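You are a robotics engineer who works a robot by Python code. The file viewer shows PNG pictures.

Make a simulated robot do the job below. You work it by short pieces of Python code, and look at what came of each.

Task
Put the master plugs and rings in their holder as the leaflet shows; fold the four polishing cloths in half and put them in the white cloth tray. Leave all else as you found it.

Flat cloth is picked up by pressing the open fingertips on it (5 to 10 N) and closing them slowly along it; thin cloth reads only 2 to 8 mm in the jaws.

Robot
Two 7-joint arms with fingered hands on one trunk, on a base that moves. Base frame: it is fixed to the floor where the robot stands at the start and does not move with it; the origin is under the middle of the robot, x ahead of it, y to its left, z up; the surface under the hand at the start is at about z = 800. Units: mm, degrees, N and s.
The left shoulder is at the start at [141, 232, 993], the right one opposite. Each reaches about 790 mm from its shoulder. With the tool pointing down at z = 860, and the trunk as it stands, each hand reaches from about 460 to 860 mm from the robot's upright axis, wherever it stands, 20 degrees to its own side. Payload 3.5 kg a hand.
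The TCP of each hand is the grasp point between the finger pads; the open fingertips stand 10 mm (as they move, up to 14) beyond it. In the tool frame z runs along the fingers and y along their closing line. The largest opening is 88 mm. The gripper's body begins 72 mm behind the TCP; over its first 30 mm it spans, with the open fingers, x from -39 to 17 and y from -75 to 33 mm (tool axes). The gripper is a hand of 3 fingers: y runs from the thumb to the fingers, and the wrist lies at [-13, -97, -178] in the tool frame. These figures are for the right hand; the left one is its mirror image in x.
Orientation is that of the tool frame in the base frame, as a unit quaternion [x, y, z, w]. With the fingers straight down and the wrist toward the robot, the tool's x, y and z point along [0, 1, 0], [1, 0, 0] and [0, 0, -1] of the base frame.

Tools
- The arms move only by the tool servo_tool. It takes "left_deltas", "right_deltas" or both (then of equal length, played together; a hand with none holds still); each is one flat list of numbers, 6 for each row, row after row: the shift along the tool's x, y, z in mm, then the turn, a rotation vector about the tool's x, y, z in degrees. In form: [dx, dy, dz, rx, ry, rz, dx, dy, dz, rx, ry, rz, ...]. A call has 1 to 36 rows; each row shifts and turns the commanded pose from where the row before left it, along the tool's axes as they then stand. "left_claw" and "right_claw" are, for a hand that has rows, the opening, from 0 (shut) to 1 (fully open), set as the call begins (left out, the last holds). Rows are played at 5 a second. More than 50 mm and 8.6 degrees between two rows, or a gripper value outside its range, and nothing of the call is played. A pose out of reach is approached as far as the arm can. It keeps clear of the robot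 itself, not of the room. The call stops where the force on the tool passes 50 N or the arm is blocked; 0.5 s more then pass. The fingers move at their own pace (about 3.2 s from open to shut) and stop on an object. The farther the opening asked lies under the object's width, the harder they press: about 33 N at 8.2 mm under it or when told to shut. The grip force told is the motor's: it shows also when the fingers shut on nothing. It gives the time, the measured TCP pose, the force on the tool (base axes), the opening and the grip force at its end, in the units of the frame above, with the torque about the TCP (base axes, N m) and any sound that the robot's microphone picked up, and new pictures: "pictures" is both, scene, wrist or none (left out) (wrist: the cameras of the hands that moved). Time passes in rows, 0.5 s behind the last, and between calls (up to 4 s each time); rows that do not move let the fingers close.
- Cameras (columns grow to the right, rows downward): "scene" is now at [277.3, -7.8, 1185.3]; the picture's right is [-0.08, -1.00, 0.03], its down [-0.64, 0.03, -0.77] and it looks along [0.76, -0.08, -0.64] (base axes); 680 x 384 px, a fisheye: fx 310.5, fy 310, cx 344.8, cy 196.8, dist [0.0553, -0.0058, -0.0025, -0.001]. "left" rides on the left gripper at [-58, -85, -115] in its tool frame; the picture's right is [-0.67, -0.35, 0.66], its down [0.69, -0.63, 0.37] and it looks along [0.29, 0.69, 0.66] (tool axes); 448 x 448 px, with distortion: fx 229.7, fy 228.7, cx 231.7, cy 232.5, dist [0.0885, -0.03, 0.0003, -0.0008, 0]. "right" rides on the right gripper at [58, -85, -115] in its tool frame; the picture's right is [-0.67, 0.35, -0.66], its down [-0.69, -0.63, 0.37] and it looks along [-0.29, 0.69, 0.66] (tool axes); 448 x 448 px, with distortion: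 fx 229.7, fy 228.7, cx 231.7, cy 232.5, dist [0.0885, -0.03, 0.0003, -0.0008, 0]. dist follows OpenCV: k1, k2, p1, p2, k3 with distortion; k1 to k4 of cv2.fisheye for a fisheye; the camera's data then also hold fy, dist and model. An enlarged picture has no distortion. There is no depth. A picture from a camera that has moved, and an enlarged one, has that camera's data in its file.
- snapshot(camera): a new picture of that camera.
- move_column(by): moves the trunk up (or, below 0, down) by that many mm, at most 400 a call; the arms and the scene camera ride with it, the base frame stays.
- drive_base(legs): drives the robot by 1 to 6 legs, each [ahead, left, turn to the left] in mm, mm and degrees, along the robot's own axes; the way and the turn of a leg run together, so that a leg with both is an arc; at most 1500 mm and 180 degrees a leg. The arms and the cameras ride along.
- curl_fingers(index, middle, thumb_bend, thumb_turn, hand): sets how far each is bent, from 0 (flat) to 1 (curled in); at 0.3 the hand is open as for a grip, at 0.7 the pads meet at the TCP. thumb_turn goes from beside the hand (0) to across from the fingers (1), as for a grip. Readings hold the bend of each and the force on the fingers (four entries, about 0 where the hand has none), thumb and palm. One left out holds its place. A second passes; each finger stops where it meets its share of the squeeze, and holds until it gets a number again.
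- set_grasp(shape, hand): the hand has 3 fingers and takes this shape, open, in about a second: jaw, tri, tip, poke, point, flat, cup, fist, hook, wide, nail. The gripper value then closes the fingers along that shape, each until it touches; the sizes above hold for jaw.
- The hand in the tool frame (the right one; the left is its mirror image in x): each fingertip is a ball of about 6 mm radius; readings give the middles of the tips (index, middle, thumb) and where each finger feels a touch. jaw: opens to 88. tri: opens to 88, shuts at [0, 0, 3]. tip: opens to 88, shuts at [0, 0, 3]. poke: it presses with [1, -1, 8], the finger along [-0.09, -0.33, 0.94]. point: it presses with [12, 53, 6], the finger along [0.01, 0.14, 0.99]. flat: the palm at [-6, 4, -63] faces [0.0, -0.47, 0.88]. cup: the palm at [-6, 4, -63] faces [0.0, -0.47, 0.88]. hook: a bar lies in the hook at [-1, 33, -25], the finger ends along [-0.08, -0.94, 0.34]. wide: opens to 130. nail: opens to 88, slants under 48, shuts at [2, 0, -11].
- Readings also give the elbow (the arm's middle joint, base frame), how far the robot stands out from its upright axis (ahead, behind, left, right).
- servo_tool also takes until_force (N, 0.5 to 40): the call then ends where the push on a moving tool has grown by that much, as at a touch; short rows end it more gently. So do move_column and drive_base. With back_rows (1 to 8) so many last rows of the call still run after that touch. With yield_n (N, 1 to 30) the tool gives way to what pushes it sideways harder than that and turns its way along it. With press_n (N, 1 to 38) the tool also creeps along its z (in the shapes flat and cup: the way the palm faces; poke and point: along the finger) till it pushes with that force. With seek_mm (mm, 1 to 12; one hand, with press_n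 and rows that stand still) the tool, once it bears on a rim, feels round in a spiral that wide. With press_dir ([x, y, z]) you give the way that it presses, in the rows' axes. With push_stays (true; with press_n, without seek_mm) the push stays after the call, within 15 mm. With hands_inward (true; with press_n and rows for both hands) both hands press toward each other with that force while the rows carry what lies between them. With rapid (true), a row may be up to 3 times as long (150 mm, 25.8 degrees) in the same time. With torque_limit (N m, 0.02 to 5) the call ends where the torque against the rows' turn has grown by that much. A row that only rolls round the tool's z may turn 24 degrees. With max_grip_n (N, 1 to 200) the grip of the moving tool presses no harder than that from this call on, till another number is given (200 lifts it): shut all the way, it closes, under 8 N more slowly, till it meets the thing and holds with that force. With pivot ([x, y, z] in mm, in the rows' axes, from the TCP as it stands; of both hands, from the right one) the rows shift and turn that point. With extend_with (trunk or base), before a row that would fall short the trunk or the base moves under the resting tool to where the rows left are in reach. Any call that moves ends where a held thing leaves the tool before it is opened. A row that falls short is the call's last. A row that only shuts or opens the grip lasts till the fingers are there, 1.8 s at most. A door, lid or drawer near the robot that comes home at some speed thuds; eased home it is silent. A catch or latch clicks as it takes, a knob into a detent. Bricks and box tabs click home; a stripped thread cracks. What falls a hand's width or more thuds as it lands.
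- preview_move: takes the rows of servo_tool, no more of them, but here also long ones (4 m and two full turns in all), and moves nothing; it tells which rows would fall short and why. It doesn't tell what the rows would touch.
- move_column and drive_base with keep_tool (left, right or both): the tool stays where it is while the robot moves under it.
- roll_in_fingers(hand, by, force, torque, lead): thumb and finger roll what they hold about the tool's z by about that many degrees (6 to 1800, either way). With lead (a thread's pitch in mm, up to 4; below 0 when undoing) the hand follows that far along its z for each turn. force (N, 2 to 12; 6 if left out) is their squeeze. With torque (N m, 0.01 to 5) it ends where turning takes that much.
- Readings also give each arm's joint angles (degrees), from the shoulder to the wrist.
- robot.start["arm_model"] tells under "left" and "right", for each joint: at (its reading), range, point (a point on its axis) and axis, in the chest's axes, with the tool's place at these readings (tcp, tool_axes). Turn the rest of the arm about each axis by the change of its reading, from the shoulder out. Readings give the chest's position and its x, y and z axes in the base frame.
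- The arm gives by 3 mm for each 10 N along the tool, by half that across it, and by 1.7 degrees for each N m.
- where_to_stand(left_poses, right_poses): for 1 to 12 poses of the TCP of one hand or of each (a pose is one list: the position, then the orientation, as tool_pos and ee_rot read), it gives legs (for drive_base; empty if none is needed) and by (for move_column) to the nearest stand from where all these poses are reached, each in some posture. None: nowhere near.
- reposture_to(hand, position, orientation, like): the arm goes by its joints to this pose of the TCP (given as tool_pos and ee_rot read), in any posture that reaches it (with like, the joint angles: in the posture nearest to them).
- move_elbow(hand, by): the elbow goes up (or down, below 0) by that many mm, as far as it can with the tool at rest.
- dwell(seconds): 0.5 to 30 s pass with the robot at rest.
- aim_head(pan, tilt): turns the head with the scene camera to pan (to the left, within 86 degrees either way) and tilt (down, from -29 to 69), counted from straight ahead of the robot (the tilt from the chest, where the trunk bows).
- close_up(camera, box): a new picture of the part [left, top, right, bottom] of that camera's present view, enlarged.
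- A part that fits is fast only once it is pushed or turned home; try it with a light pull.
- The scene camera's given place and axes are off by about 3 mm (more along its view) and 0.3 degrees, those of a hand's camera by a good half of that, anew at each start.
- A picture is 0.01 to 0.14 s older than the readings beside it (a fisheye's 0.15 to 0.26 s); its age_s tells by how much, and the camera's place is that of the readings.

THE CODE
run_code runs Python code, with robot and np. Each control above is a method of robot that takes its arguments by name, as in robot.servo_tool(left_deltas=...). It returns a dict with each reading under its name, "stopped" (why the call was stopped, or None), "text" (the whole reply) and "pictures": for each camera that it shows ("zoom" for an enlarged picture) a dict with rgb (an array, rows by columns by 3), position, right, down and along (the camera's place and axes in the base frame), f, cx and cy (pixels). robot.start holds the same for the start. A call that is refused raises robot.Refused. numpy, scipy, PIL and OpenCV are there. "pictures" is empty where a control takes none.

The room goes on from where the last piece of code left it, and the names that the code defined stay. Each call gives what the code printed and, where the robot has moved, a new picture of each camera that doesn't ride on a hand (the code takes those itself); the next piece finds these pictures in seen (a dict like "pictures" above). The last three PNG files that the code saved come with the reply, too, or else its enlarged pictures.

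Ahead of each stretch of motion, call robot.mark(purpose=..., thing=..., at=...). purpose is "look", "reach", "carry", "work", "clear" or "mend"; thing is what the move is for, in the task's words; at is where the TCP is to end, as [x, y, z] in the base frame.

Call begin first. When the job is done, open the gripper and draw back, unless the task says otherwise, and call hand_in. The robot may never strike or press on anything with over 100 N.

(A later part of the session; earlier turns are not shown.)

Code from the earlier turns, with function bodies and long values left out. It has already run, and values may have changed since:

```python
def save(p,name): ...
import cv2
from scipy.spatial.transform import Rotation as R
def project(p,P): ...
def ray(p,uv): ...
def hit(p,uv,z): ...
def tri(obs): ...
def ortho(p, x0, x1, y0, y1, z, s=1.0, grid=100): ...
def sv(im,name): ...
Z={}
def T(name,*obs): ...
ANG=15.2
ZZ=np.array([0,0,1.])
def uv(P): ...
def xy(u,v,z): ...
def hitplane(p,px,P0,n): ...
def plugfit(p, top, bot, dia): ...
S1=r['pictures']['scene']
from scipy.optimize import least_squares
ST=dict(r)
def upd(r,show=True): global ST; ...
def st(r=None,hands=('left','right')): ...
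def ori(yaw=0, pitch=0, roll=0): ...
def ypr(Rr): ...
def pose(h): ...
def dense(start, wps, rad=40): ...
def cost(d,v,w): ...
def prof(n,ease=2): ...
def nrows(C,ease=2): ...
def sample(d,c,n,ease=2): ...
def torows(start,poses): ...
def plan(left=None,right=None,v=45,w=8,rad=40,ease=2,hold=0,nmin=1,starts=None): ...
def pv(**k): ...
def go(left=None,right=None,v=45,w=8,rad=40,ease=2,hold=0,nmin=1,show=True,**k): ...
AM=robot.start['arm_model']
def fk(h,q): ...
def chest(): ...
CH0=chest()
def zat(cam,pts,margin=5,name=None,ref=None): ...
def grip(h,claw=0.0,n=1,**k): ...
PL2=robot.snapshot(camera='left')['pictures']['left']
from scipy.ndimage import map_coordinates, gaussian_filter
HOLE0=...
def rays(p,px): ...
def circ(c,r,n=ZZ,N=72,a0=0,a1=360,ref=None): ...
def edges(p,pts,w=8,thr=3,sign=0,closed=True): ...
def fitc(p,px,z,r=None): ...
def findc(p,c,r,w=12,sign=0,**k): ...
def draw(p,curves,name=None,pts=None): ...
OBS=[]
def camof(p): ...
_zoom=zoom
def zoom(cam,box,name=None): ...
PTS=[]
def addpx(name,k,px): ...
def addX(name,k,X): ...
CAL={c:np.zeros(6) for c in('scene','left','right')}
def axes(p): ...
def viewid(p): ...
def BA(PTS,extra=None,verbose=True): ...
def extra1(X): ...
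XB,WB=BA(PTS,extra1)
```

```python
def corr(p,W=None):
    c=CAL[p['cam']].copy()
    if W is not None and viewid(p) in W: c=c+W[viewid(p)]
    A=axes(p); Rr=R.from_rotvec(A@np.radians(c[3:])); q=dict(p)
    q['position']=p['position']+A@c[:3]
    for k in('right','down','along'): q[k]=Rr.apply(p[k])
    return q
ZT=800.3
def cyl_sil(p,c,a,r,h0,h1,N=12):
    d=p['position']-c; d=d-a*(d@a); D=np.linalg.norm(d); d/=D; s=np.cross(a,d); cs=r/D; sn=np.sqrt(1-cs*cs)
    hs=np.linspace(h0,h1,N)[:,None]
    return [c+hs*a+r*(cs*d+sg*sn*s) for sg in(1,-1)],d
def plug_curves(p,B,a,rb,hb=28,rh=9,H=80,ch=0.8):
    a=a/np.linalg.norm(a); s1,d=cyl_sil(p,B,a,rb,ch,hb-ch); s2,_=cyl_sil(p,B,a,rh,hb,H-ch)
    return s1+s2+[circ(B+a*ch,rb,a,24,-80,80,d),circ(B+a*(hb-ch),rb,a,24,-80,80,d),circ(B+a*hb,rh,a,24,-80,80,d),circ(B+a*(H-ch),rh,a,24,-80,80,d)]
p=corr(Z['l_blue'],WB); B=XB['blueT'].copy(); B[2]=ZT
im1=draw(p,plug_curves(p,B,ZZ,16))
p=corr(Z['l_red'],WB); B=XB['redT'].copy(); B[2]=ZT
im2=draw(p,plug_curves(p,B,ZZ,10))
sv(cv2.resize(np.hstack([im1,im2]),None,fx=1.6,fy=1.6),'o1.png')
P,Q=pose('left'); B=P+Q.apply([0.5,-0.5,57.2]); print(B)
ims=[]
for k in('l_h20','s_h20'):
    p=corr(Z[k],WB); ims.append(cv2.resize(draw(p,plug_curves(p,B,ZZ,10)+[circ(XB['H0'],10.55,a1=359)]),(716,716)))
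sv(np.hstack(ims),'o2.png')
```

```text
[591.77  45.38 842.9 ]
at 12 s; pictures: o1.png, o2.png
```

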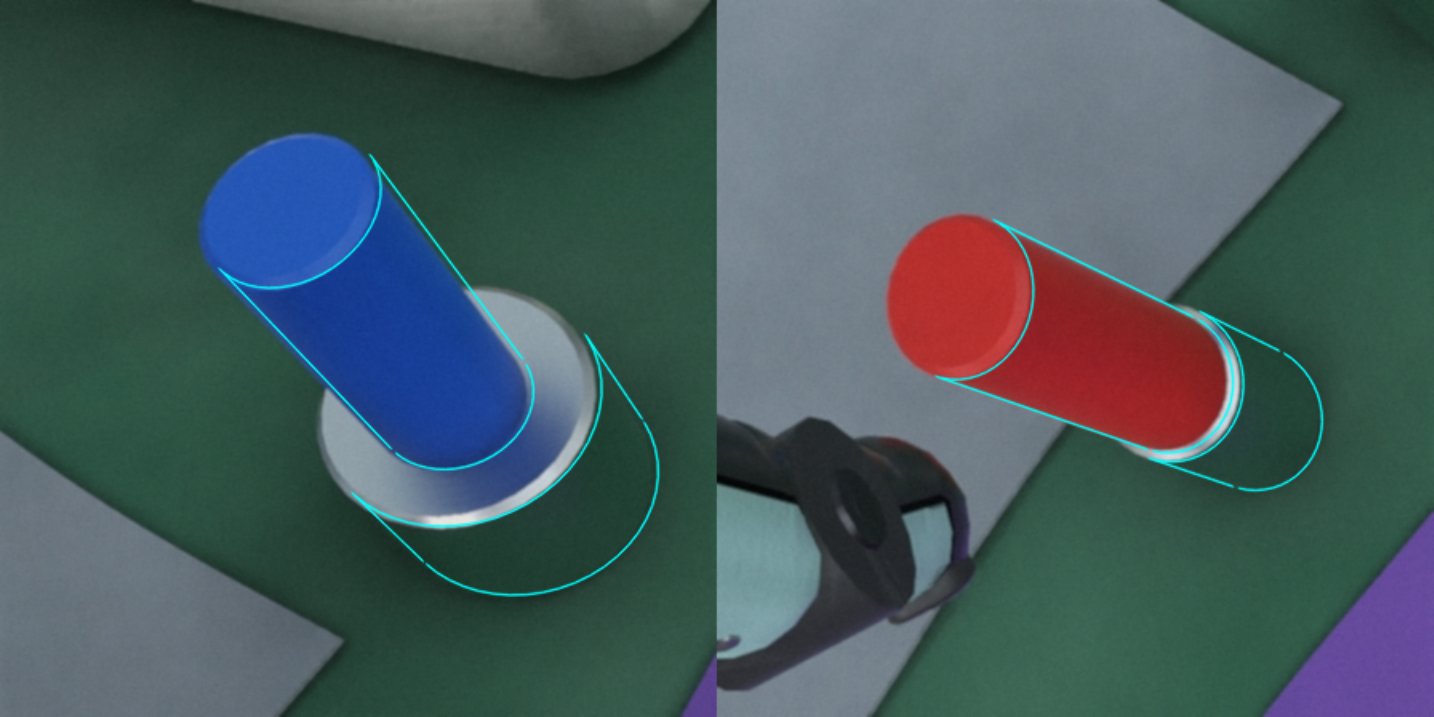

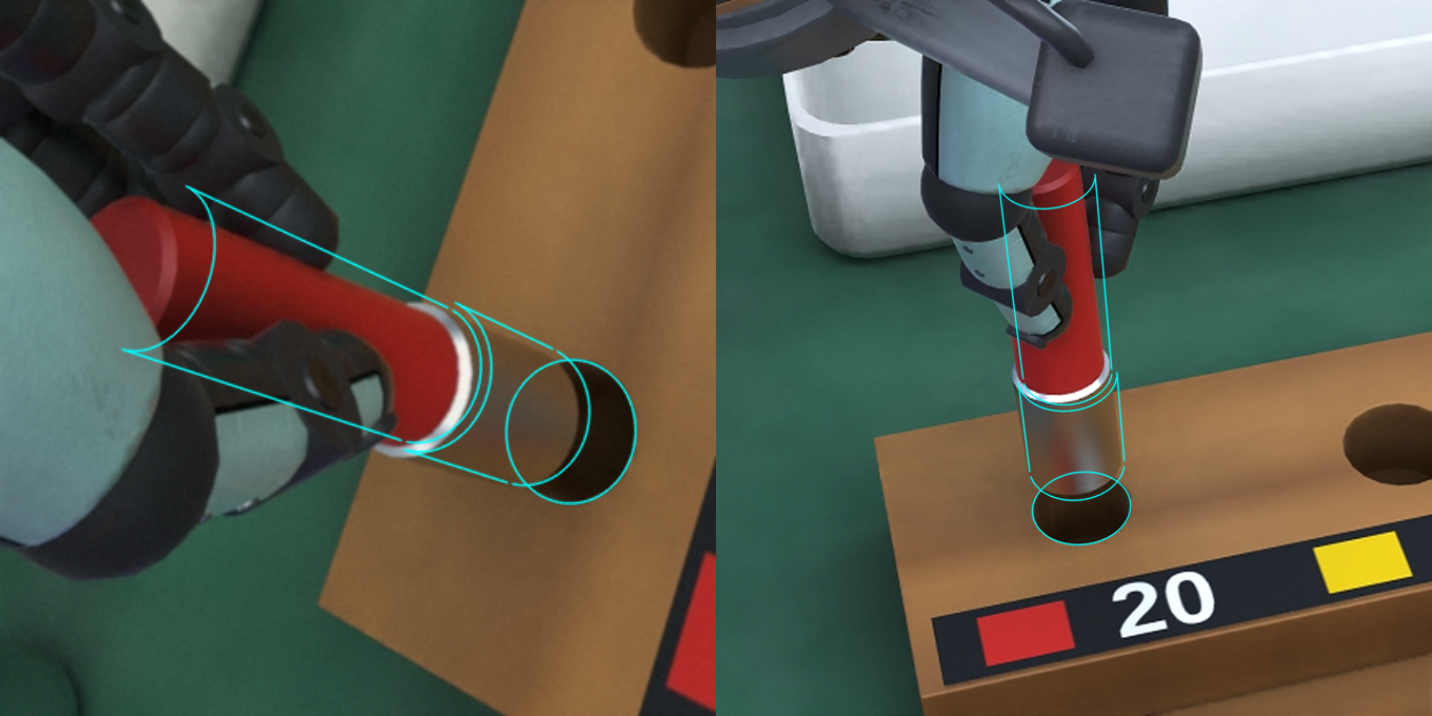

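```python
def edge_obs(p,cv,w,thr=2.5):
    q=project(p,cv); t=np.gradient(q,axis=0); t/=np.linalg.norm(t,axis=1)[:,None]+1e-9; nn=np.stack([t[:,1],-t[:,0]],1)
    if '_g' not in p: p['_g']=gaussian_filter(p['rgb'].astype(float),(1,1,0))
    s=np.arange(-w,w+0.01,0.25); H,W=p['rgb'].shape[:2]
    L=q[:,None,:]+s[None,:,None]*nn[:,None,:]
    ok=(L.min((1,2))>1)&(L[...,0].max(1)<W-2)&(L[...,1].max(1)<H-2)
    I=np.stack([map_coordinates(p['_g'][...,k],[L[...,1],L[...,0]],order=1) for k in range(3)],-1)
    g=np.linalg.norm(gaussian_filter(np.gradient(I,0.25,axis=1),(0,2,0)),axis=-1)
    i=(g*np.exp(-(s/w)**2*0.7)).argmax(1); ar=np.arange(len(q))
    ok&=(g[ar,i]>thr)&(i>0)&(i<len(s)-1)
    return L[ar,i],nn,ok
def fitmodel(curvefun,x0,pics,sig,ws=(16,10,6,4,3),fs=1.0):
    x=np.array(x0,float); x0=x.copy(); sig=np.array(sig,float)
    for w in ws:
        O=[[edge_obs(p,cv,w) for cv in curvefun(p,x)] for p in pics]
        def f(x):
            res=[]
            for p,o in zip(pics,O):
                for cv,(e,nn,ok) in zip(curvefun(p,x),o): res.append((((project(p,cv)-e)*nn).sum(1))[ok])
            res=np.concatenate(res); c=max(fs,w/4)
            return np.concatenate([np.sign(res)*c*np.sqrt(np.log1p((res/c)**2))/3,(x-x0)/sig])
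        s=least_squares(f,x); x=s.x
    res=s.fun[:-len(x)]*3
    return x,(len(res),int((np.abs(res)<0.8).sum()))
def plugfun(rb):
    def f(p,x):
        a=np.array([np.radians(x[3]),np.radians(x[4]),1.]); a/=np.linalg.norm(a); B=x[:3]
        s1,d=cyl_sil(p,B,a,rb,1,27); s2,_=cyl_sil(p,B,a,9,30,78,N=20)
        return s1+s2+[circ(B+a*0.8,rb,a,24,-80,80,d),circ(B+a*27.2,rb,a,24,-90,90,d),circ(B+a*79.2,9,a,24,-90,90,d),circ(B+a*80,8.2,a,24,100,260,d)]
    return f
def show(pics,curves,name='o1.png',size=700):
    sv(np.hstack([cv2.resize(draw(p,curves(p)),(size,size),interpolation=cv2.INTER_CUBIC) for p in pics]),name)
pics=[corr(Z[k],WB) for k in('l_h20','s_h20')]
for dz in(0,1.5,3):
    x,q=fitmodel(plugfun(10),list(B+[0,0,dz])+[0,0],pics,[3,3,3,4,4],ws=(24,16,10,6,4,3)); print(x,q,x[:3]-XB['H0'])
show(pics,lambda p:plugfun(10)(p,x))
```

```text
[592.08  46.11 844.1    1.34   1.73] (253, 196) [ 0.22  0.74 13.81]
[592.04  46.1  844.18   1.31   1.74] (254, 195) [ 0.18  0.72 13.89]
[592.    46.08 844.24   1.29   1.74] (254, 194) [ 0.15  0.71 13.95]
at 12 s; pictures: o1.png
```

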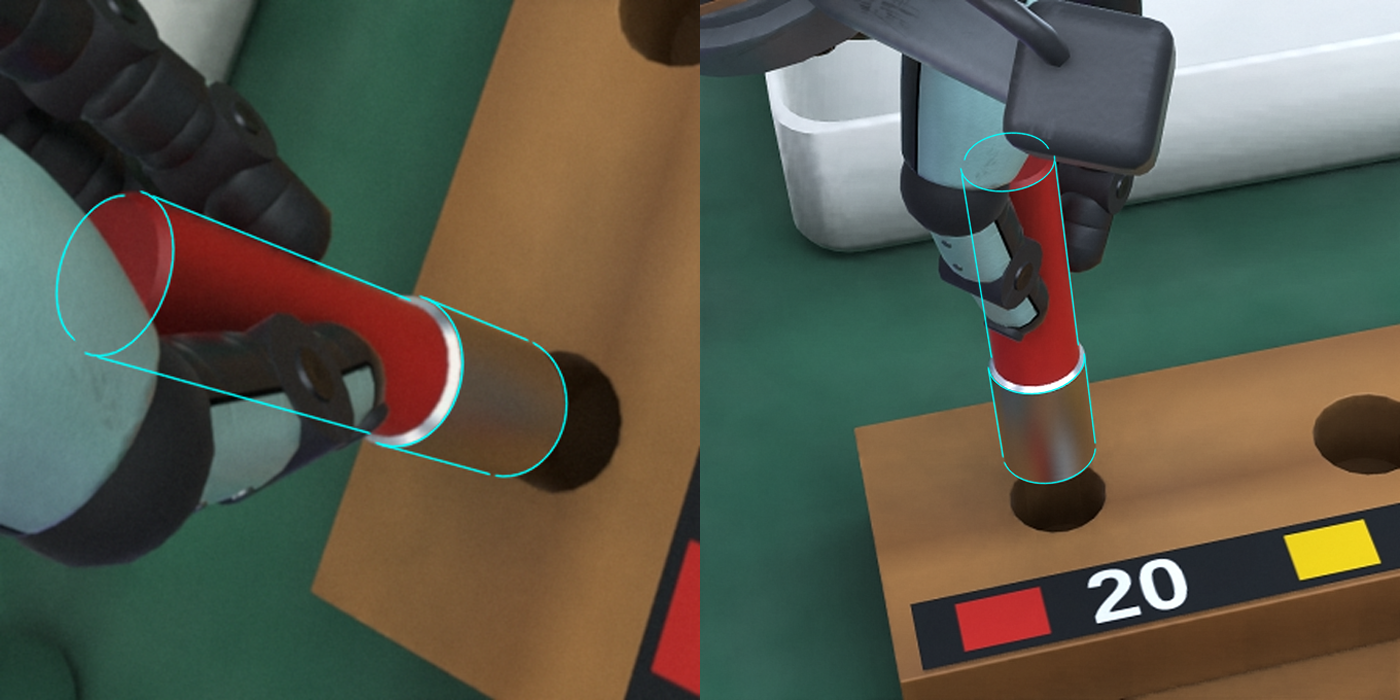

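```python
def aligned(h,x,target):
    # TCP pose that puts the held part's reference point (x[:3], tilt x[3:5]) upright at target
    P,Q=pose(h); a=np.array([np.radians(x[3]),np.radians(x[4]),1.]); a/=np.linalg.norm(a)
    ax=np.cross(a,ZZ); Rr=R.from_rotvec(ax/ max(np.linalg.norm(ax),1e-9)*np.arcsin(np.linalg.norm(ax)))
    return np.asarray(target)+Rr.apply(P-x[:3]),Rr*Q
def insert(h,x,top,depth,force=10,pre=6,**k):
    P1,Q1=aligned(h,x,np.asarray(top)+[0,0,pre])
    n=int(np.ceil((pre+depth)/4.5)); s=pose(h)
    poses=[((s[0]+P1)/2,s[1]*R.from_rotvec((s[1].inv()*Q1).as_rotvec()/2)),(P1,Q1)]+[(P1-ZZ*(pre+depth)*(i+1)/n,Q1) for i in range(n)]
    r=robot.servo_tool(**{h+'_deltas':torows(s,poses)},until_force=force,**k); upd(r,False); st(r,[h])
    print('aim xy',P1[:2],'depth reached',P1[2]-pre-r[h+'_tool_pos'][2]); return r
r=insert('left',x,XB['H0'],26)
Z['a']=zat('left',[[592,46,825],[592,46,890]],25,'z1.png')
Z['b']=zat('scene',[[592,46,825],[592,46,890]],25,'z2.png')
```

```text
t 14.1 stopped: None base [-0.0, 0.2, 0.1] chest [79.3, -1.3, 988.6]
  left [590.6  42.3 864.2] uv [ 581.  -114.   864.2] ypr [-34.8   0.6   2. ] F [-0.2, -1.7, 9.1] w 10.7 g 20.3 elb [495. 223. 953.] q [92.6, 45.8, -49.5, 108.0, 89.0, -108.3, 88.6]
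  TEXT: ["left joints allow a turn about the tool's z of: [120.0, -100.0]"]
aim xy [590.7  42.5] depth reached 21.872703396315615
at 14 s; pictures: scene, z1.png, z2.png
```

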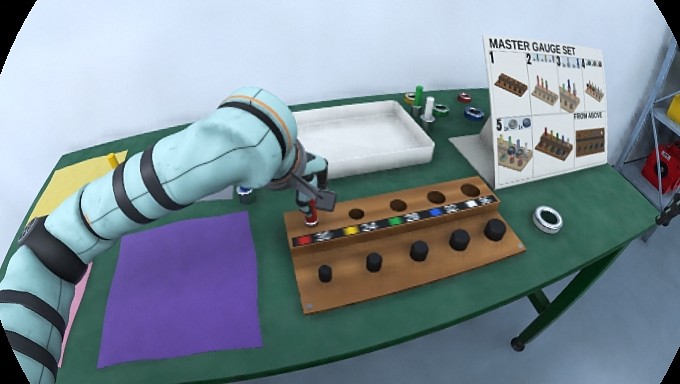

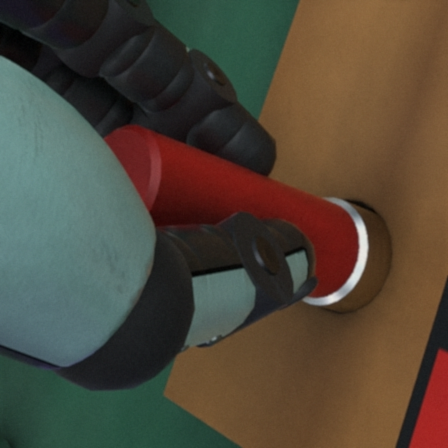

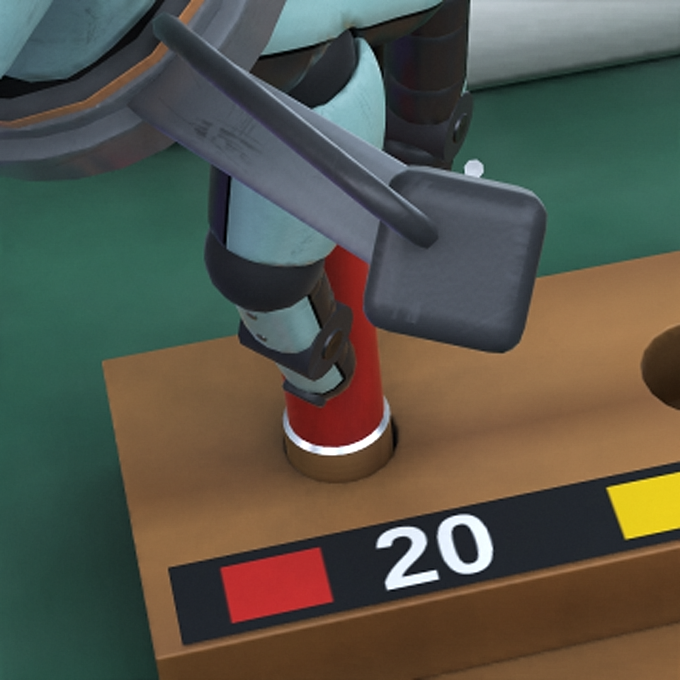

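```python
def release(h,claw,wps,lift=2.5,wait=2,**k):
    P,Q=pose(h); a=plan(**{h:wps},**k)[h+'_deltas']
    rows=list(Q.inv().apply([0,0,lift]))+[0.]*3+[0.]*6*wait+a
    r=robot.servo_tool(**{h+'_deltas':[float(t) for t in rows],h+'_claw':claw}); upd(r,False); st(r,[h]); return r
def plug_grasp(c,Q,z=858): 
    P=np.array([c[0],c[1],z])-Q.apply([2.5,0,0]); return P
P,Q=pose('left'); Qy=ori(0); G=plug_grasp(XB['yelT'],Qy)
robot.mark(purpose='clear',thing='red master plug',at=list(P+[0,0,75]))
r=release('left',0.42,[(P+[0,0,75],Q,30),(G+[0,0,75],Qy,35),(G+[0,0,40],Qy)],lift=4)
print(G)
Z['l_y2']=zat('left',[[724,484,803],[724,484,881]],30,'z1.png')
p=corr(Z['l_y2']); x,q=fitmodel(plugfun(12),[723.8,484,ZT,0,0],[p],[3,3,.1,.05,.05]); print(x,q)
show([p],lambda p:plugfun(12)(p,x))
```

```text
t 18.6 stopped: None base [-0.0, 0.2, 0.1] chest [80.9, 0.0, 988.4]
  left [725.6 482.8 897.4] uv [826.8 275.7 897.4] ypr [-0.1 -0.  -0.2] F [0.0, -0.9, -0.1] w 37.3 g 0.1 elb [459. 339. 983.] q [85.2, 68.1, -30.2, 55.1, 86.4, -90.3, 42.1]
  TEXT: ["left joints allow a turn about the tool's z of: [30.0, -70.0]"]
[724.5  481.55 858.  ]
[723.93 485.26 800.3    0.01  -0.01] (157, 128)
at 19 s; pictures: scene, z1.png, o1.png
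```

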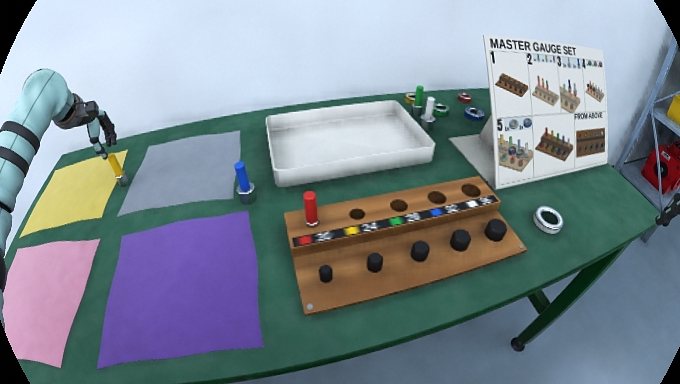

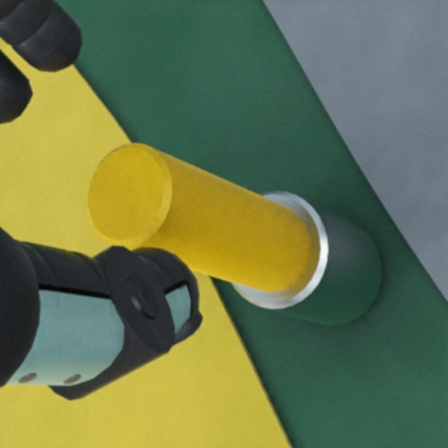

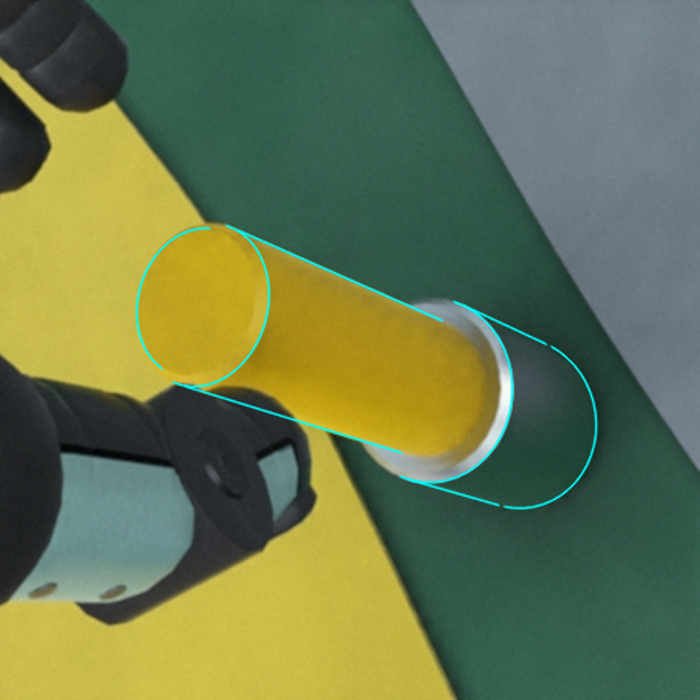

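```python
G=plug_grasp(x[:3],Qy)
robot.mark(purpose='reach',thing='yellow master plug',at=list(G))
r=go(left=[(G,Qy)],v=25)
r=grip('left',0.0,max_grip_n=20)
H=XB['H1']; Qh=ori(-38); Ph=plug_grasp(H,Qh,897)
robot.mark(purpose='carry',thing='yellow master plug',at=list(Ph-[0,0,33]))
r=go(left=[(G+[0,0,102],Qy,50),([Ph[0],Ph[1],962],Qh,30),(Ph,Qh)],v=42,hold=2)
def plug_over_hole(h,rb,H,rh):
    P,Q=pose(h); B=P+Q.apply([1.5 if h=='left' else -1.5,0,56])
    a=zat(h,[H,P+[0,0,22]],28); b=zat('scene',[H,P+[0,0,22]],22)
    pics=[corr(a),corr(b)]
    x,q=fitmodel(plugfun(rb),list(B)+[0,0],pics[:1],[3,3,1.5,4,4],ws=(30,24,16,10,6,4,3)); print('hand only',x,q)
    hs=[]
    for p in pics:
        _,d=cyl_sil(p,H,ZZ,rh,0,1)
        xh,qh=fitmodel(lambda p,y:[circ([y[0],y[1],H[2]],rh,ZZ,40,-75,75,d)],H[:2],[p],[3,3],ws=(16,10,6,3)); print('hole',xh,qh); hs.append(np.array([xh[0],xh[1],H[2]]))
    pics[1]['position']=pics[1]['position']+hs[0]-hs[1]
    x2,q=fitmodel(plugfun(rb),x,pics,[3,3,3,4,4],ws=(12,8,6,4,3)); print('both',x2,q,'off',x2[:3]-hs[0])
    show(pics,lambda p:plugfun(rb)(p,x2)+[circ(hs[0],rh,a1=359)])
    return x,x2,hs[0]
x1,x2,Hm=plug_over_hole('left',12,H,12.55)
```

```text
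t 19.9 stopped: None base [-0.0, 0.2, 0.1] chest [80.9, -0.1, 988.4]
  left [724.4 482.8 857.4] uv [825.6 276.  857.4] ypr [ 0.  -0.  -0.2] F [-0.8, -0.4, 1.3] w 37.3 g 0.0 elb [454. 347. 963.] q [79.4, 68.0, -29.9, 57.9, 84.5, -85.1, 42.2]
  TEXT: ["left joints allow a turn about the tool's z of: [40.0, -70.0]"]
t 22.0 stopped: None base [-0.0, 0.2, 0.1] chest [80.9, 0.0, 988.4]
  left [724.4 482.8 857.4] uv [825.6 276.  857.4] ypr [-0.1 -0.  -0.2] F [-0.9, -0.9, 1.1] w 11.4 g 13.7 elb [454. 347. 963.] q [79.4, 68.1, -29.9, 57.9, 84.5, -85.1, 42.2]
  TEXT: ["left joints allow a turn about the tool's z of: [40.0, -70.0]"]
  tips [[-5.9, 8.3, 2.8], [8.8, 10.7, 3.1], [-0.8, -10.9, 2.6]] ff [6.2, 5.5, 0.0, 0.0, 11.1, 0.0]
t 26.7 stopped: None base [-0.0, 0.2, 0.1] chest [81.3, -1.4, 988.0]
  left [610.8 -26.5 895.6] uv [ 582.5 -185.7  895.6] ypr [-37.8   0.    0.4] F [-0.3, -0.8, -0.7] w 10.0 g 19.9 elb [497. 153. 973.] q [100.7, 34.6, -49.8, 93.8, 90.2, -108.2, 84.6]
  TEXT: ["left joints allow a turn about the tool's z of: [110.0, -90.0]"]
hand only [612.28 -22.62 839.19   0.61   0.21] (115, 99)
hole [611.14 -24.2 ] (40, 40)
hole [610.75 -23.99] (40, 40)
both [610.65 -23.64 841.68  -0.06   0.5 ] (235, 132) off [-0.48  0.57 11.4 ]
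at 27 s; pictures: scene, o1.png
```

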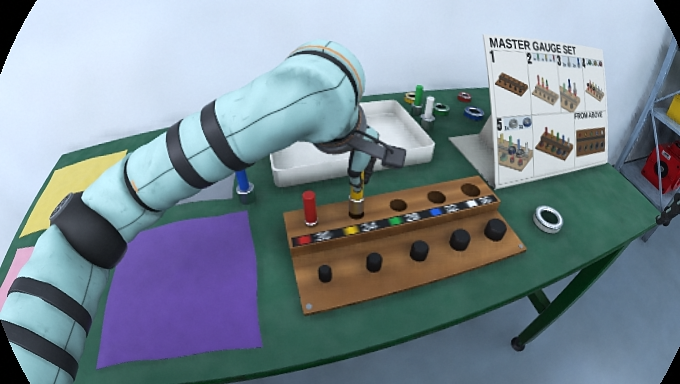

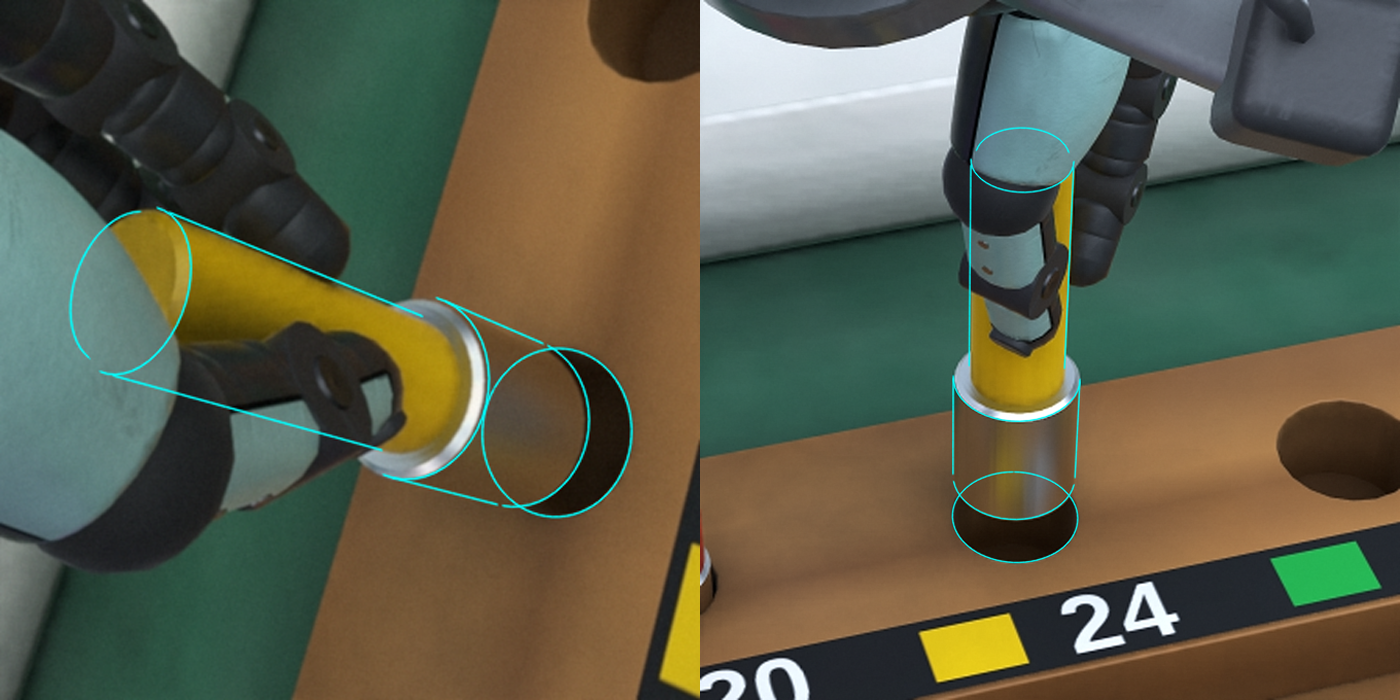

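```python
P,Q=pose('left')
a=zat('left',[H,P+[0,0,22]],28); b=zat('scene',[H,P+[0,0,22]],22)
pa,pb=corr(a),corr(b)
for z in(838.5,840,841.5):
    for p in(pa,pb):
        xx,q=fitmodel(plugfun(12),[611.3,-23.3,z,0,0],[p],[3,3,.01,4,4],ws=(12,8,6,4,3)); print(z,p['cam'],xx,q)
xx,q=fitmodel(plugfun(12),x1,[pa,pb],[3,3,3,4,4],ws=(12,8,6,4,3)); print(xx,q)
for k in('l_h20','s_h20'):
  for z in(842.9,844.2):
    xx,q=fitmodel(plugfun(10),[592,46,z,1.3,1.7],[corr(Z[k],WB)],[3,3,.01,4,4],ws=(12,8,6,4,3)); print(z,k,xx,q)
```

```text
838.5 left [612.57 -22.52 838.5    0.92   0.22] (113, 100)
838.5 scene [612.57 -23.6  838.5    1.62   0.19] (131, 108)
840 left [611.94 -22.73 840.     0.25   0.21] (113, 98)
840 scene [611.24 -23.55 840.     1.25   0.28] (129, 105)
841.5 left [611.29 -22.89 841.5   -0.35   0.15] (114, 86)
841.5 scene [609.91 -23.48 841.5    0.89   0.33] (130, 103)
[610.89 -23.52 840.94   0.27   0.54] (236, 148)
842.9 l_h20 [592.69  46.56 842.9    1.76   1.67] (122, 106)
844.2 l_h20 [592.12  46.39 844.2    1.22   1.61] (123, 107)
842.9 s_h20 [593.02  46.05 842.9    1.79   1.82] (134, 121)
844.2 s_h20 [591.9   45.87 844.2    1.45   1.8 ] (133, 120)
at 27 s; pictures: 102_zoom.png, 104_zoom.png
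```

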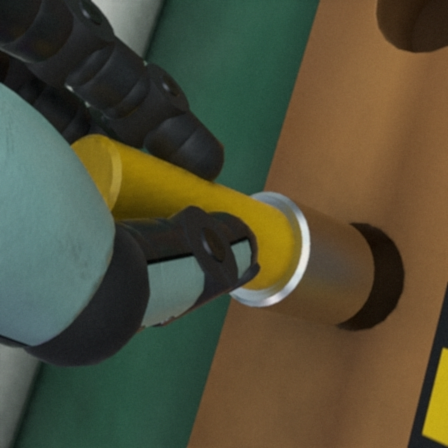

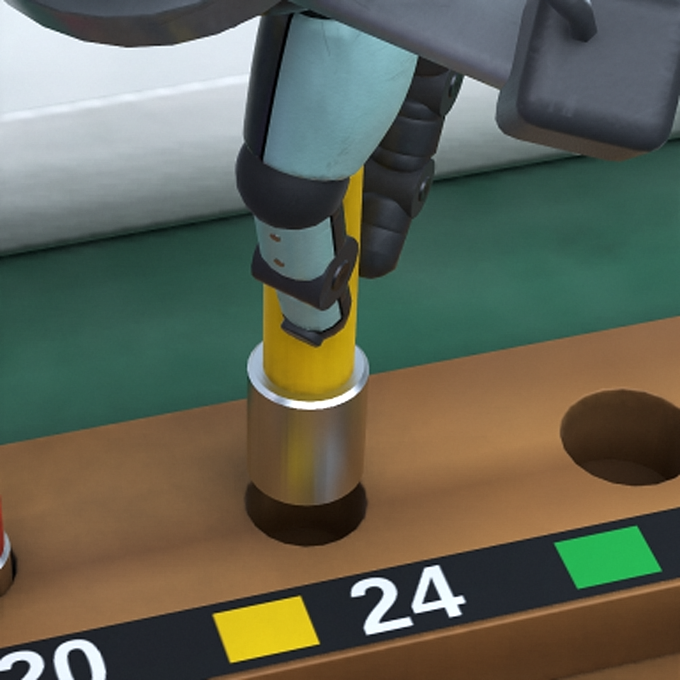

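```python
x=np.array([Hm[0]+0.95,Hm[1]+0.95,839.6,0.8,0.25])
r=insert('left',x,Hm,25,pre=4)
Z['a']=zat('left',[Hm,Hm+[0,0,60]],25,'z1.png')
```

```text
t 28.9 stopped: None base [-0.0, 0.2, 0.1] chest [79.9, -1.5, 988.3]
  left [608.4 -28.4 864.8] uv [ 579.7 -186.9  864.8] ypr [-37.8   0.5   0.6] F [-0.7, -0.6, 5.0] w 9.8 g 20.3 elb [495. 157. 952.] q [97.0, 34.1, -51.2, 95.6, 85.1, -105.4, 84.5]
  TEXT: ["left joints allow a turn about the tool's z of: [120.0, -90.0]"]
aim xy [609.07 -27.69] depth reached 21.448229121842132
at 29 s; pictures: scene, z1.png
```

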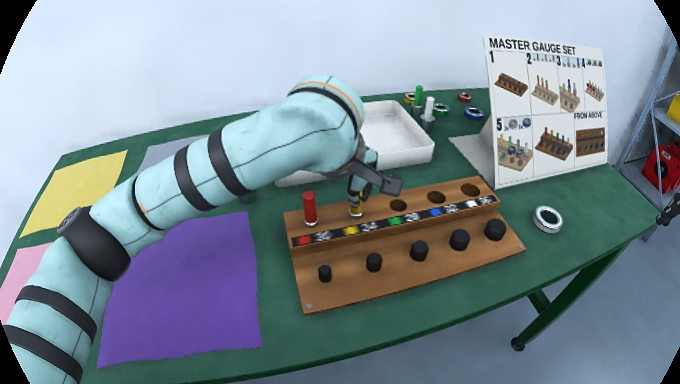

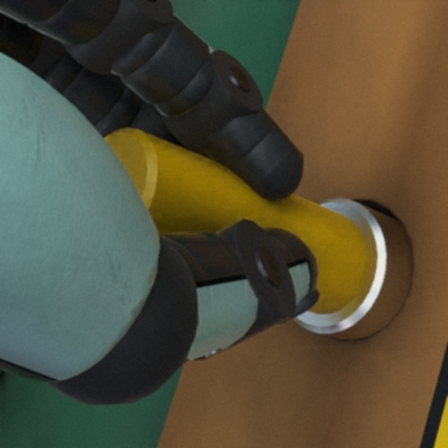

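```python
def base_T(u,v,hd): return xy(u,v,0),R.from_euler('z',hd+ANG,degrees=True)
def fkw(h,q,base):
    P,M,pts=fk(h,q); b,Rb=base; Rw=Rb.as_matrix()@CH0[1]; o=b+Rb.apply(CH0[0])
    P=P+M@np.array([0,4.3,3.0])
    return o+Rw@P,Rw@M,o+pts@Rw.T
def segd(a,b,pts):
    d=b-a; t=np.clip((pts-a)@d/(d@d),0,1); return np.linalg.norm(pts-a-t[:,None]*d,axis=1).min()
LEAF=np.array([xy(602+149*s,v,801+260*s) for s in np.linspace(0,1,16) for v in np.linspace(-478,-890,22)]+[xy(u,v,z) for u,z in[(770,805),(740,850),(710,900)] for v in np.linspace(-500,-860,10)])
def clear(h,q,base):
    P,M,pts=fkw(h,q,base); s=1 if h=='right' else -1
    cam=P+M@np.array([58*s,-85,-115]); palm=P+M@np.array([-10*s,-20,-85]); kn=P+M@np.array([0,40,-45])
    c=[segd(pts[1],pts[3],LEAF)-55,segd(pts[3],pts[5],LEAF)-50,segd(pts[5],palm,LEAF)-55,segd(cam,cam+1,LEAF)-30,segd(kn,P,LEAF)-25]
    return np.round(c)
def ik(h,P,Q,base,q0,ez=None):
    lo,hi=np.array(AM[h]['range']).T; Qm=Q.as_matrix(); q0=np.clip(q0,lo+3,hi-3)
    def f(q):
        p,M,pts=fkw(h,q,base); r=[p-P,R.from_matrix(M@Qm.T).as_rotvec()*300,(q-q0)*0.01]
        if ez is not None: r.append([(pts[3][2]-ez)*0.02])
        return np.concatenate(r)
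    s=least_squares(f,q0,bounds=(lo+2,hi-2),max_nfev=60); return s.x,np.linalg.norm(s.fun[:6])
q0=np.array(ST['left_joint angles']); b0=(np.zeros(3),R.identity())
print(fkw('left',q0,b0)[0],pose('left')[0])
def rep(name,P,Q,base,h='left',q=None,ez=975):
    qq,e=ik(h,P,Q,base,q0 if q is None else q,ez); print(f'{name:10s} err {e:5.1f} q',np.round(qq),'elb',np.round(uv(fkw(h,qq,base)[2][3])),'clr',clear(h,qq,base)); return qq
for B_ in[(130,-220,-30),(130,-260,-25),(130,-180,-35)]:
    base=base_T(*B_); print(B_)
    rep('green',xy(918,-452,858),ori(-50),base); rep('white',xy(849,-447,858),ori(-55),base); rep('blue',xy(697,-10,858),ori(-30),base)
    for i in(2,3,4): rep('H%d'%i,XB['H%d'%i]+[0,0,35],ori(-65),base)
```

```text
[609.88 -28.32 864.94] [608.4 -28.4 864.8]
(130, -220, -30)
green      err   0.0 q [ 99.  39. -40.  41.  87. -81.  21.] elb [ 658. -175.  975.] clr [250. 109. 104.  86. 139.]
white      err   0.0 q [ 95.  51. -50.  71.  95. -81.  36.] elb [ 670. -110.  972.] clr [314.  83.  74.  51.  84.]
blue       err   0.0 q [-34.  71.  68. 129. 109. -83.  40.] elb [405. 230. 959.] clr [465. 490. 432. 439. 427.]
H2         err  24.0 q [  49.   75.   -0.  142.  117. -104.   66.] elb [608.  88. 921.] clr [441. 295. 195. 288. 161.]
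H3         err   0.5 q [  70.   68.  -26.  142.  106. -106.   81.] elb [648.  18. 935.] clr [418. 248. 140. 243. 103.]
H4         err   0.0 q [ 89.  62. -48. 133.  98. -98.  84.] elb [668. -48. 974.] clr [375. 192.  81. 195.  46.]
(130, -260, -25)
green      err   0.0 q [100.  35. -39.  40.  87. -81.  18.] elb [ 648. -186.  975.] clr [240. 109. 104.  86. 139.]
white      err   0.0 q [ 96.  49. -51.  70.  96. -81.  33.] elb [ 658. -117.  972.] clr [308.  83.  74.  51.  84.]
blue       err   0.0 q [-29.  74.  63. 124. 111. -82.  34.] elb [388. 208. 958.] clr [455. 490. 432. 439. 427.]
H2         err  18.9 q [ 46.  80.  -0. 142. 116. -95.  57.] elb [570. 104. 940.] clr [433. 301. 200. 292. 165.]
H3         err   0.7 q [  68.   66.  -22.  142.  108. -106.   76.] elb [624.  19. 922.] clr [414. 248. 140. 243. 103.]
H4         err   0.0 q [ 89.  62. -47. 134.  99. -96.  80.] elb [651. -41. 974.] clr [380. 192.  81. 195.  46.]
(130, -180, -35)
green      err   0.0 q [ 98.  41. -39.  41.  86. -81.  23.] elb [ 665. -168.  976.] clr [257. 109. 104.  86. 139.]
white      err   0.0 q [ 94.  53. -49.  70.  93. -81.  39.] elb [ 679. -106.  972.] clr [318.  83.  74.  51.  84.]
blue       err   0.0 q [-37.  68.  71. 133. 107. -84.  46.] elb [423. 249. 960.] clr [477. 490. 432. 439. 427.]
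H2         err  26.0 q [  51.   71.   -1.  142.  117. -113.   75.] elb [638.  70. 906.] clr [446. 292. 192. 284. 158.]
H3         err   0.0 q [ 77.  75. -35. 142. 102. -97.  84.] elb [667.  24. 975.] clr [429. 248. 141. 243. 103.]
H4         err   0.0 q [  89.   62.  -48.  131.   97. -100.   87.] elb [681. -54. 974.] clr [369. 192.  81. 195.  46.]
at 29 s; pictures: none, as the robot has not moved
```

```python
for B_ in[(120,-290,-18),(120,-260,-20),(130,-300,-15)]:
    base=base_T(*B_); print(B_,uv(fkw('left',q0,base)[2][1]))
    rep('green',xy(918,-452,858),ori(-35),base); rep('greenup',xy(918,-452,900),ori(-35),base); rep('green45',xy(918,-452,858),ori(-45),base); rep('white',xy(849,-447,858),ori(-55),base); rep('blue',xy(697,-10,858),ori(-20),base)
    for yw in(-80,-95,-110):
        rep('H2 %d'%yw,XB['H2']+[0,0,35],ori(yw),base)
    rep('H2 up',XB['H2']+[0,0,120],ori(-95),base)
    for i in(3,4): rep('H%d'%i,XB['H%d'%i]+[0,0,35],ori(-75),base)
def pl(P,Q): return [float(t) for t in list(P)+list(Q.as_quat())]
print(robot.where_to_stand(left_poses=[pl(xy(918,-452,858),ori(-40)),pl(XB['H2']+[0,0,35],ori(-90))])['text'])
```

```text
(120, -290, -18) [ 325.71 -110.96  988.46]
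green      err   0.0 q [107.  22. -32.  25.  71. -78.  25.] elb [ 605. -228.  992.] clr [211.  82.  78.  73. 139.]
greenup    err   0.3 q [115.  20. -34.  15.  75. -78.  21.] elb [ 595. -245. 1032.] clr [207.  78.  78.  53. 157.]
green45    err   1.3 q [112.  21. -45.  12.  91. -72.   5.] elb [ 597. -244. 1016.] clr [204.  94.  95.  80. 139.]
white      err   0.0 q [ 99.  39. -50.  60.  96. -81.  25.] elb [ 626. -139.  972.] clr [290.  83.  74.  51.  84.]
blue       err   0.0 q [-13.  82.  48. 121. 105. -85.  46.] elb [380. 195. 959.] clr [464. 477. 429. 422. 434.]
H2 -80     err   0.0 q [ 57.  85. -16. 136. 121. -79.  27.] elb [523. 119. 972.] clr [445. 305. 204. 311. 170.]
H2 -95     err   0.0 q [ 60.  83. -20. 131. 131. -81.   8.] elb [531. 112. 971.] clr [444. 294. 200. 317. 173.]
H2 -110    err   0.0 q [ 65.  81. -26. 125. 142. -87.  -7.] elb [543.  99. 970.] clr [443. 279. 196. 317. 178.]
H2 up      err   0.0 q [  71.   76.  -11.  125.  146. -103.   25.] elb [560.  80. 971.] clr [442. 311. 216. 337. 192.]
H3         err   0.0 q [ 79.  73. -38. 135. 108. -83.  48.] elb [580.  52. 973.] clr [438. 244. 139. 249. 104.]
H4         err   0.0 q [ 91.  60. -49. 127. 102. -86.  56.] elb [615. -23. 973.] clr [400. 185.  78. 197.  49.]
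(120, -260, -20) [331.83 -88.25 988.46]
green      err   0.9 q [113.  19. -51.  12.  86. -70.  20.] elb [ 594. -239. 1016.] clr [210.  80.  78.  73. 139.]
greenup    err   4.7 q [116.  19. -38.  11.  77. -76.  21.] elb [ 591. -239. 1038.] clr [216.  78.  76.  52. 155.]
green45    err   5.5 q [113.  21. -50.  11.  94. -70.   6.] elb [ 597. -233. 1016.] clr [214.  95.  94.  78. 136.]
white      err   0.0 q [100.  37. -49.  57.  94. -81.  26.] elb [ 630. -136.  972.] clr [292.  83.  74.  51.  84.]
blue       err   0.0 q [-13.  82.  49. 124. 103. -86.  52.] elb [397. 216. 959.] clr [478. 477. 429. 422. 434.]
H2 -80     err   0.0 q [ 62.  83. -21. 137. 117. -80.  33.] elb [549. 123. 973.] clr [458. 305. 204. 311. 170.]
H2 -95     err   0.0 q [ 64.  82. -24. 132. 128. -80.  13.] elb [554. 118. 971.] clr [457. 294. 200. 317. 173.]
H2 -110    err   0.0 q [ 68.  80. -29. 126. 138. -85.  -4.] elb [564. 105. 970.] clr [457. 279. 196. 317. 178.]
H2 up      err   0.0 q [  74.   74.  -14.  125.  143. -103.   28.] elb [581.  83. 972.] clr [455. 311. 216. 337. 192.]
H3         err   0.0 q [ 82.  70. -41. 134. 106. -84.  52.] elb [600.  51. 973.] clr [447. 244. 139. 249. 104.]
H4         err   0.0 q [ 92.  57. -51. 125. 100. -87.  59.] elb [627. -25. 973.] clr [400. 185.  78. 197.  49.]
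(130, -300, -15) [ 326.06 -110.44  988.46]
green      err   0.0 q [107.  19. -33.  25.  71. -78.  25.] elb [ 606. -228.  992.] clr [212.  82.  78.  73. 139.]
greenup    err   0.3 q [115.  17. -32.  16.  73. -79.  21.] elb [ 596. -244. 1031.] clr [208.  78.  78.  53. 157.]
green45    err   1.2 q [113.  18. -46.  12.  92. -72.   5.] elb [ 598. -244. 1016.] clr [204.  94.  95.  80. 139.]
white      err   0.0 q [100.  36. -50.  60.  96. -81.  25.] elb [ 627. -139.  972.] clr [290.  83.  74.  51.  84.]
blue       err   0.0 q [ -8.  84.  43. 121. 105. -84.  46.] elb [380. 195. 959.] clr [462. 477. 429. 422. 434.]
H2 -80     err   0.0 q [ 62.  83. -21. 137. 120. -79.  27.] elb [523. 119. 972.] clr [444. 305. 204. 311. 170.]
H2 -95     err   0.0 q [ 65.  81. -25. 131. 131. -81.   8.] elb [531. 112. 971.] clr [444. 294. 200. 317. 173.]
H2 -110    err   0.0 q [ 69.  79. -30. 126. 141. -87.  -7.] elb [544.  99. 970.] clr [443. 279. 196. 317. 178.]
H2 up      err   0.0 q [  74.   74.  -14.  125.  146. -103.   25.] elb [561.  80. 972.] clr [442. 311. 216. 337. 192.]
H3         err   0.0 q [ 82.  70. -41. 135. 108. -83.  48.] elb [581.  52. 973.] clr [438. 244. 139. 249. 104.]
H4         err   0.0 q [ 92.  57. -50. 127. 102. -86.  56.] elb [615. -23. 973.] clr [400. 185.  78. 197.  49.]
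legs: [[300.0, -375.0, 0.0]]
by: 0.0
at 29 s; pictures: scene
```

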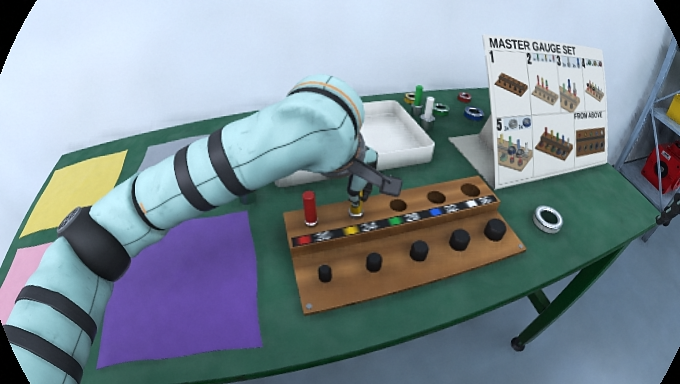

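```python
print('shelf foot',uv(hit(S1,(405,260),0)))
P,Q=pose('left')
robot.mark(purpose='clear',thing='yellow master plug',at=[600,200,955])
r=release('left',0.42,[(P+[0,0,85],Q,30),([600,200,955],ori(-35))],lift=3.5)
def leg_to(u,v,hd):
    bx,by,bh=ST['robot x, y, heading']; d=R.from_euler('z',-bh,degrees=True).apply(xy(u,v,0)-[bx,by,0]); t=hd+ANG-bh
    k=1 if abs(t)<1e-3 else np.radians(t/2)/np.sin(np.radians(t/2))
    d=R.from_euler('z',-t/2,degrees=True).apply(d)*k; return [float(d[0]),float(d[1]),float(t)]
def basenow():
    bx,by,bh=ST['robot x, y, heading']; a=uv([bx,by,0]); return (round(a[0],1),round(a[1],1),round(bh-ANG,2))
L=leg_to(108,-268,-25); print(L)
robot.mark(purpose='reach',thing='green master plug',at=list(xy(736,-341,955)))
r=upd(robot.drive_base(legs=[L])); print(basenow()); S3=r['pictures']['scene']
```

```text
shelf foot [  587.77 -2216.72     0.  ]
t 32.1 stopped: None base [-0.0, 0.2, 0.1] chest [81.0, -0.5, 987.6]
  left [600.6 200.2 956.1] uv [632.1  35.7 956.1] ypr [-35.3  -0.1   0.3] F [-0.6, -0.8, 1.2] w 37.4 g 0.1 elb [463. 332. 991.] q [88.3, 67.6, -31.2, 105.9, 109.9, -109.3, 68.3]
  TEXT: ["left joints allow a turn about the tool's z of: [80.0, -110.0]"]
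[193.5933091297942, -215.19769741687148, -9.9]
t 34.5 stopped: None base [174.9, -237.9, -9.9] chest [257.4, -249.4, 987.5]
  left [ 804.1 -140.9  955.1] uv [ 739.  -346.8  955.1] ypr [-45.2  -0.2   0.3] F [-0.7, -0.7, 0.8] w 37.4 g 0.1 elb [623. -25. 991.] q [88.3, 67.6, -31.2, 105.8, 109.8, -109.3, 68.2]
  right [ 502.5 -697.6  980.2] uv [ 302.  -804.9  980.2] ypr [-34.9  -0.    0.2] F [-0.2, 0.3, -0.1] w 87.8 g 0.1 elb [ -57. -764. 1058.] q [124.3, 134.8, -72.7, 134.6, -110.1, 94.9, -168.5]
(np.float64(106.4), np.float64(-275.4), -25.1)
at 35 s; pictures: scene
```

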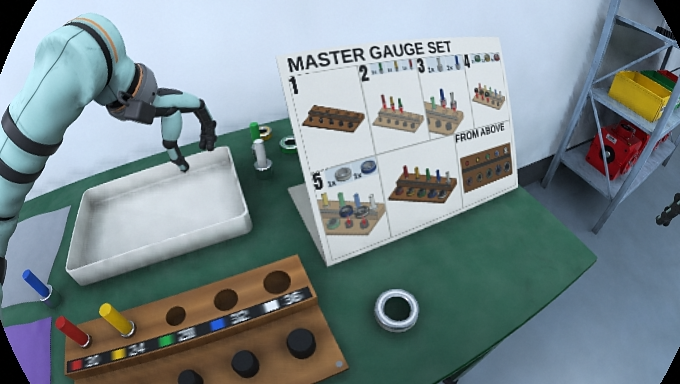

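```python
print('shelf foot',uv(hit(S3,(598,232),0)))
Z['s3_h']=zat('scene',[XB['H2'],XB['H4']],25)
p=corr(Z['s3_h'])
for i in(2,3,4):
    o=findc(p,XB['H%d'%i],10.55+2*i,w=24,sign=1); print(i,o[0]-XB['H%d'%i],o[1],len(o[2])); addX('H%d'%i,'s3_h',fitc(Z['s3_h'],o[2],830.3)[0])
PL3=robot.snapshot(camera='left')['pictures']['left']; save(PL3,'l.png')
Z['l3_p']=zat('left',[XB['greenT'],XB['whiteT'],XB['whiteT']-[0,0,80],XB['greenT']-[0,0,80]],20,'z1.png')
Z['s3_p']=zat('scene',[XB['greenT'],XB['whiteT'],XB['whiteT']-[0,0,80],XB['greenT']-[0,0,80]],15,'z2.png')
for n,rb in(('greenT',14),('whiteT',18)):
    for k in('l3_p','s3_p'):
        x,q=fitmodel(plugfun(rb),list(XB[n][:2])+[ZT,0,0],[corr(Z[k])],[5,5,.1,.05,.05],ws=(24,16,10,6,4,3)); print(n,k,x,q,x[:3]-XB[n])
```

```text
shelf foot [  577.18 -2171.39     0.  ]
2 [ 1.28 -3.01  0.  ] 14.526383158916948 72
3 [ 1.18 -2.93  0.  ] 16.487823259487392 72
4 [ 1.03 -2.81  0.  ] 18.431625911538326 72
greenT l3_p [1005.96 -200.55  800.3     0.      0.  ] (76, 35) [  1.15  -4.74 -80.2 ]
greenT s3_p [1005.46 -198.29  800.3    -0.     -0.  ] (130, 112) [  0.66  -2.48 -80.21]
whiteT l3_p [ 938.67 -209.85  800.31    0.     -0.  ] (146, 138) [  2.48  -1.31 -80.2 ]
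whiteT s3_p [ 937.22 -211.17  800.29   -0.     -0.  ] (146, 136) [  1.03  -2.63 -80.22]
at 35 s; pictures: l.png, z1.png, z2.png
```

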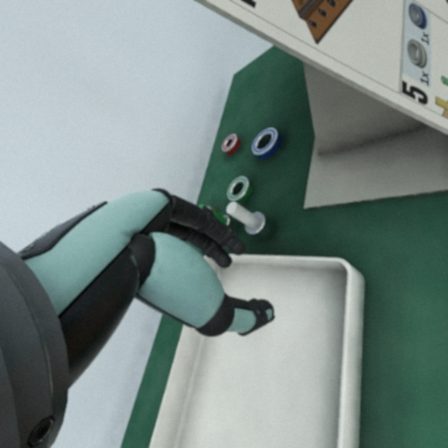

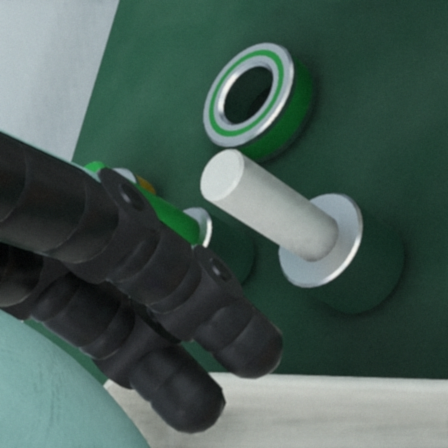

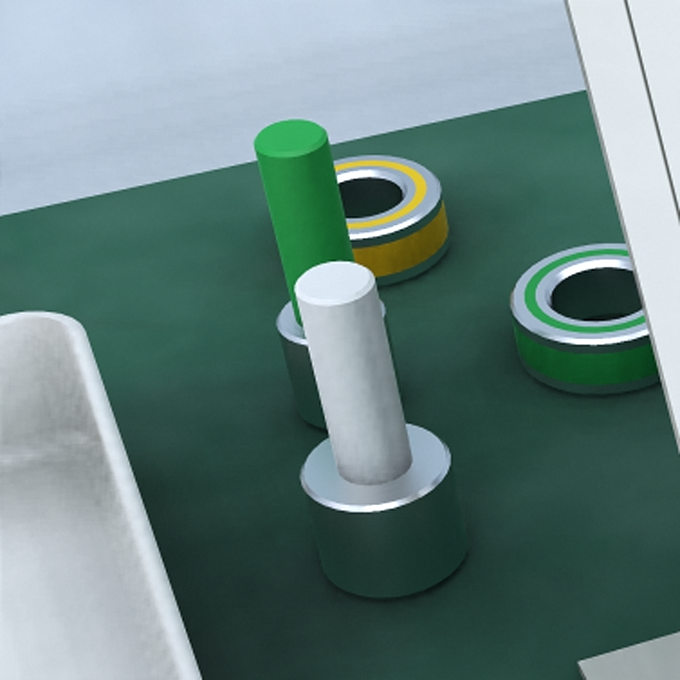

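```python
Z['l3_r']=zat('left',[[1111,-368,818],[1005,-358,818],[1019,-263,818]],22)
Z['l3_st']=zat('left',[xy(792,-470,800),xy(602,-475,800),xy(720,-475,1000)],10)
Qg=ori(-40); G=plug_grasp([1006.5,-197.5],Qg)
w=[(G+[-10,5,72],Qg,25),(G+[0,0,38],Qg)]
pv(left=w+[(G,Qg)])
a=plan(left=w+[(G,Qg)]); t=robot.preview_move(**a)['text']
if t.startswith('every row'):
    robot.mark(purpose='reach',thing='green master plug',at=list(G))
    r=go(left=w,v=40,hold=1)
    Z['l_g']=zat('left',[[1006,-197,803],[1006,-197,881]],30)
    p=corr(Z['l_g']); x,q=fitmodel(plugfun(14),[1006.5,-197.5,ZT,0,0],[p],[3,3,.1,.05,.05]); print(x,q)
    show([p],lambda p:plugfun(14)(p,x)); save(robot.snapshot(camera='left')['pictures']['left'],'l.png')
```

```text
rows 8
every row is in reach
left fingertips at the last pose, as now bent (base frame): [[1026.0, -214.0, 856.0], [1032.0, -200.0, 856.0], [982.0, -188.0, 856.0]]
t 37.3 stopped: None base [174.8, -237.7, -9.8] chest [257.2, -249.0, 987.6]
  left [1005.  -198.9  897.1] uv [ 917.7 -455.4  897.1] ypr [-39.9   0.1  -0.1] F [-1.0, -0.5, 0.5] w 37.4 g 0.0 elb [ 622. -218. 1005.] q [106.3, 33.4, -36.3, 32.0, 80.9, -83.8, 25.1]
  TEXT: ["left joints allow a turn about the tool's z of: [10.0, -40.0]"]
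[1006.9  -196.76  800.3    -0.      0.  ] (146, 122)
at 37 s; pictures: scene, o1.png, l.png
```

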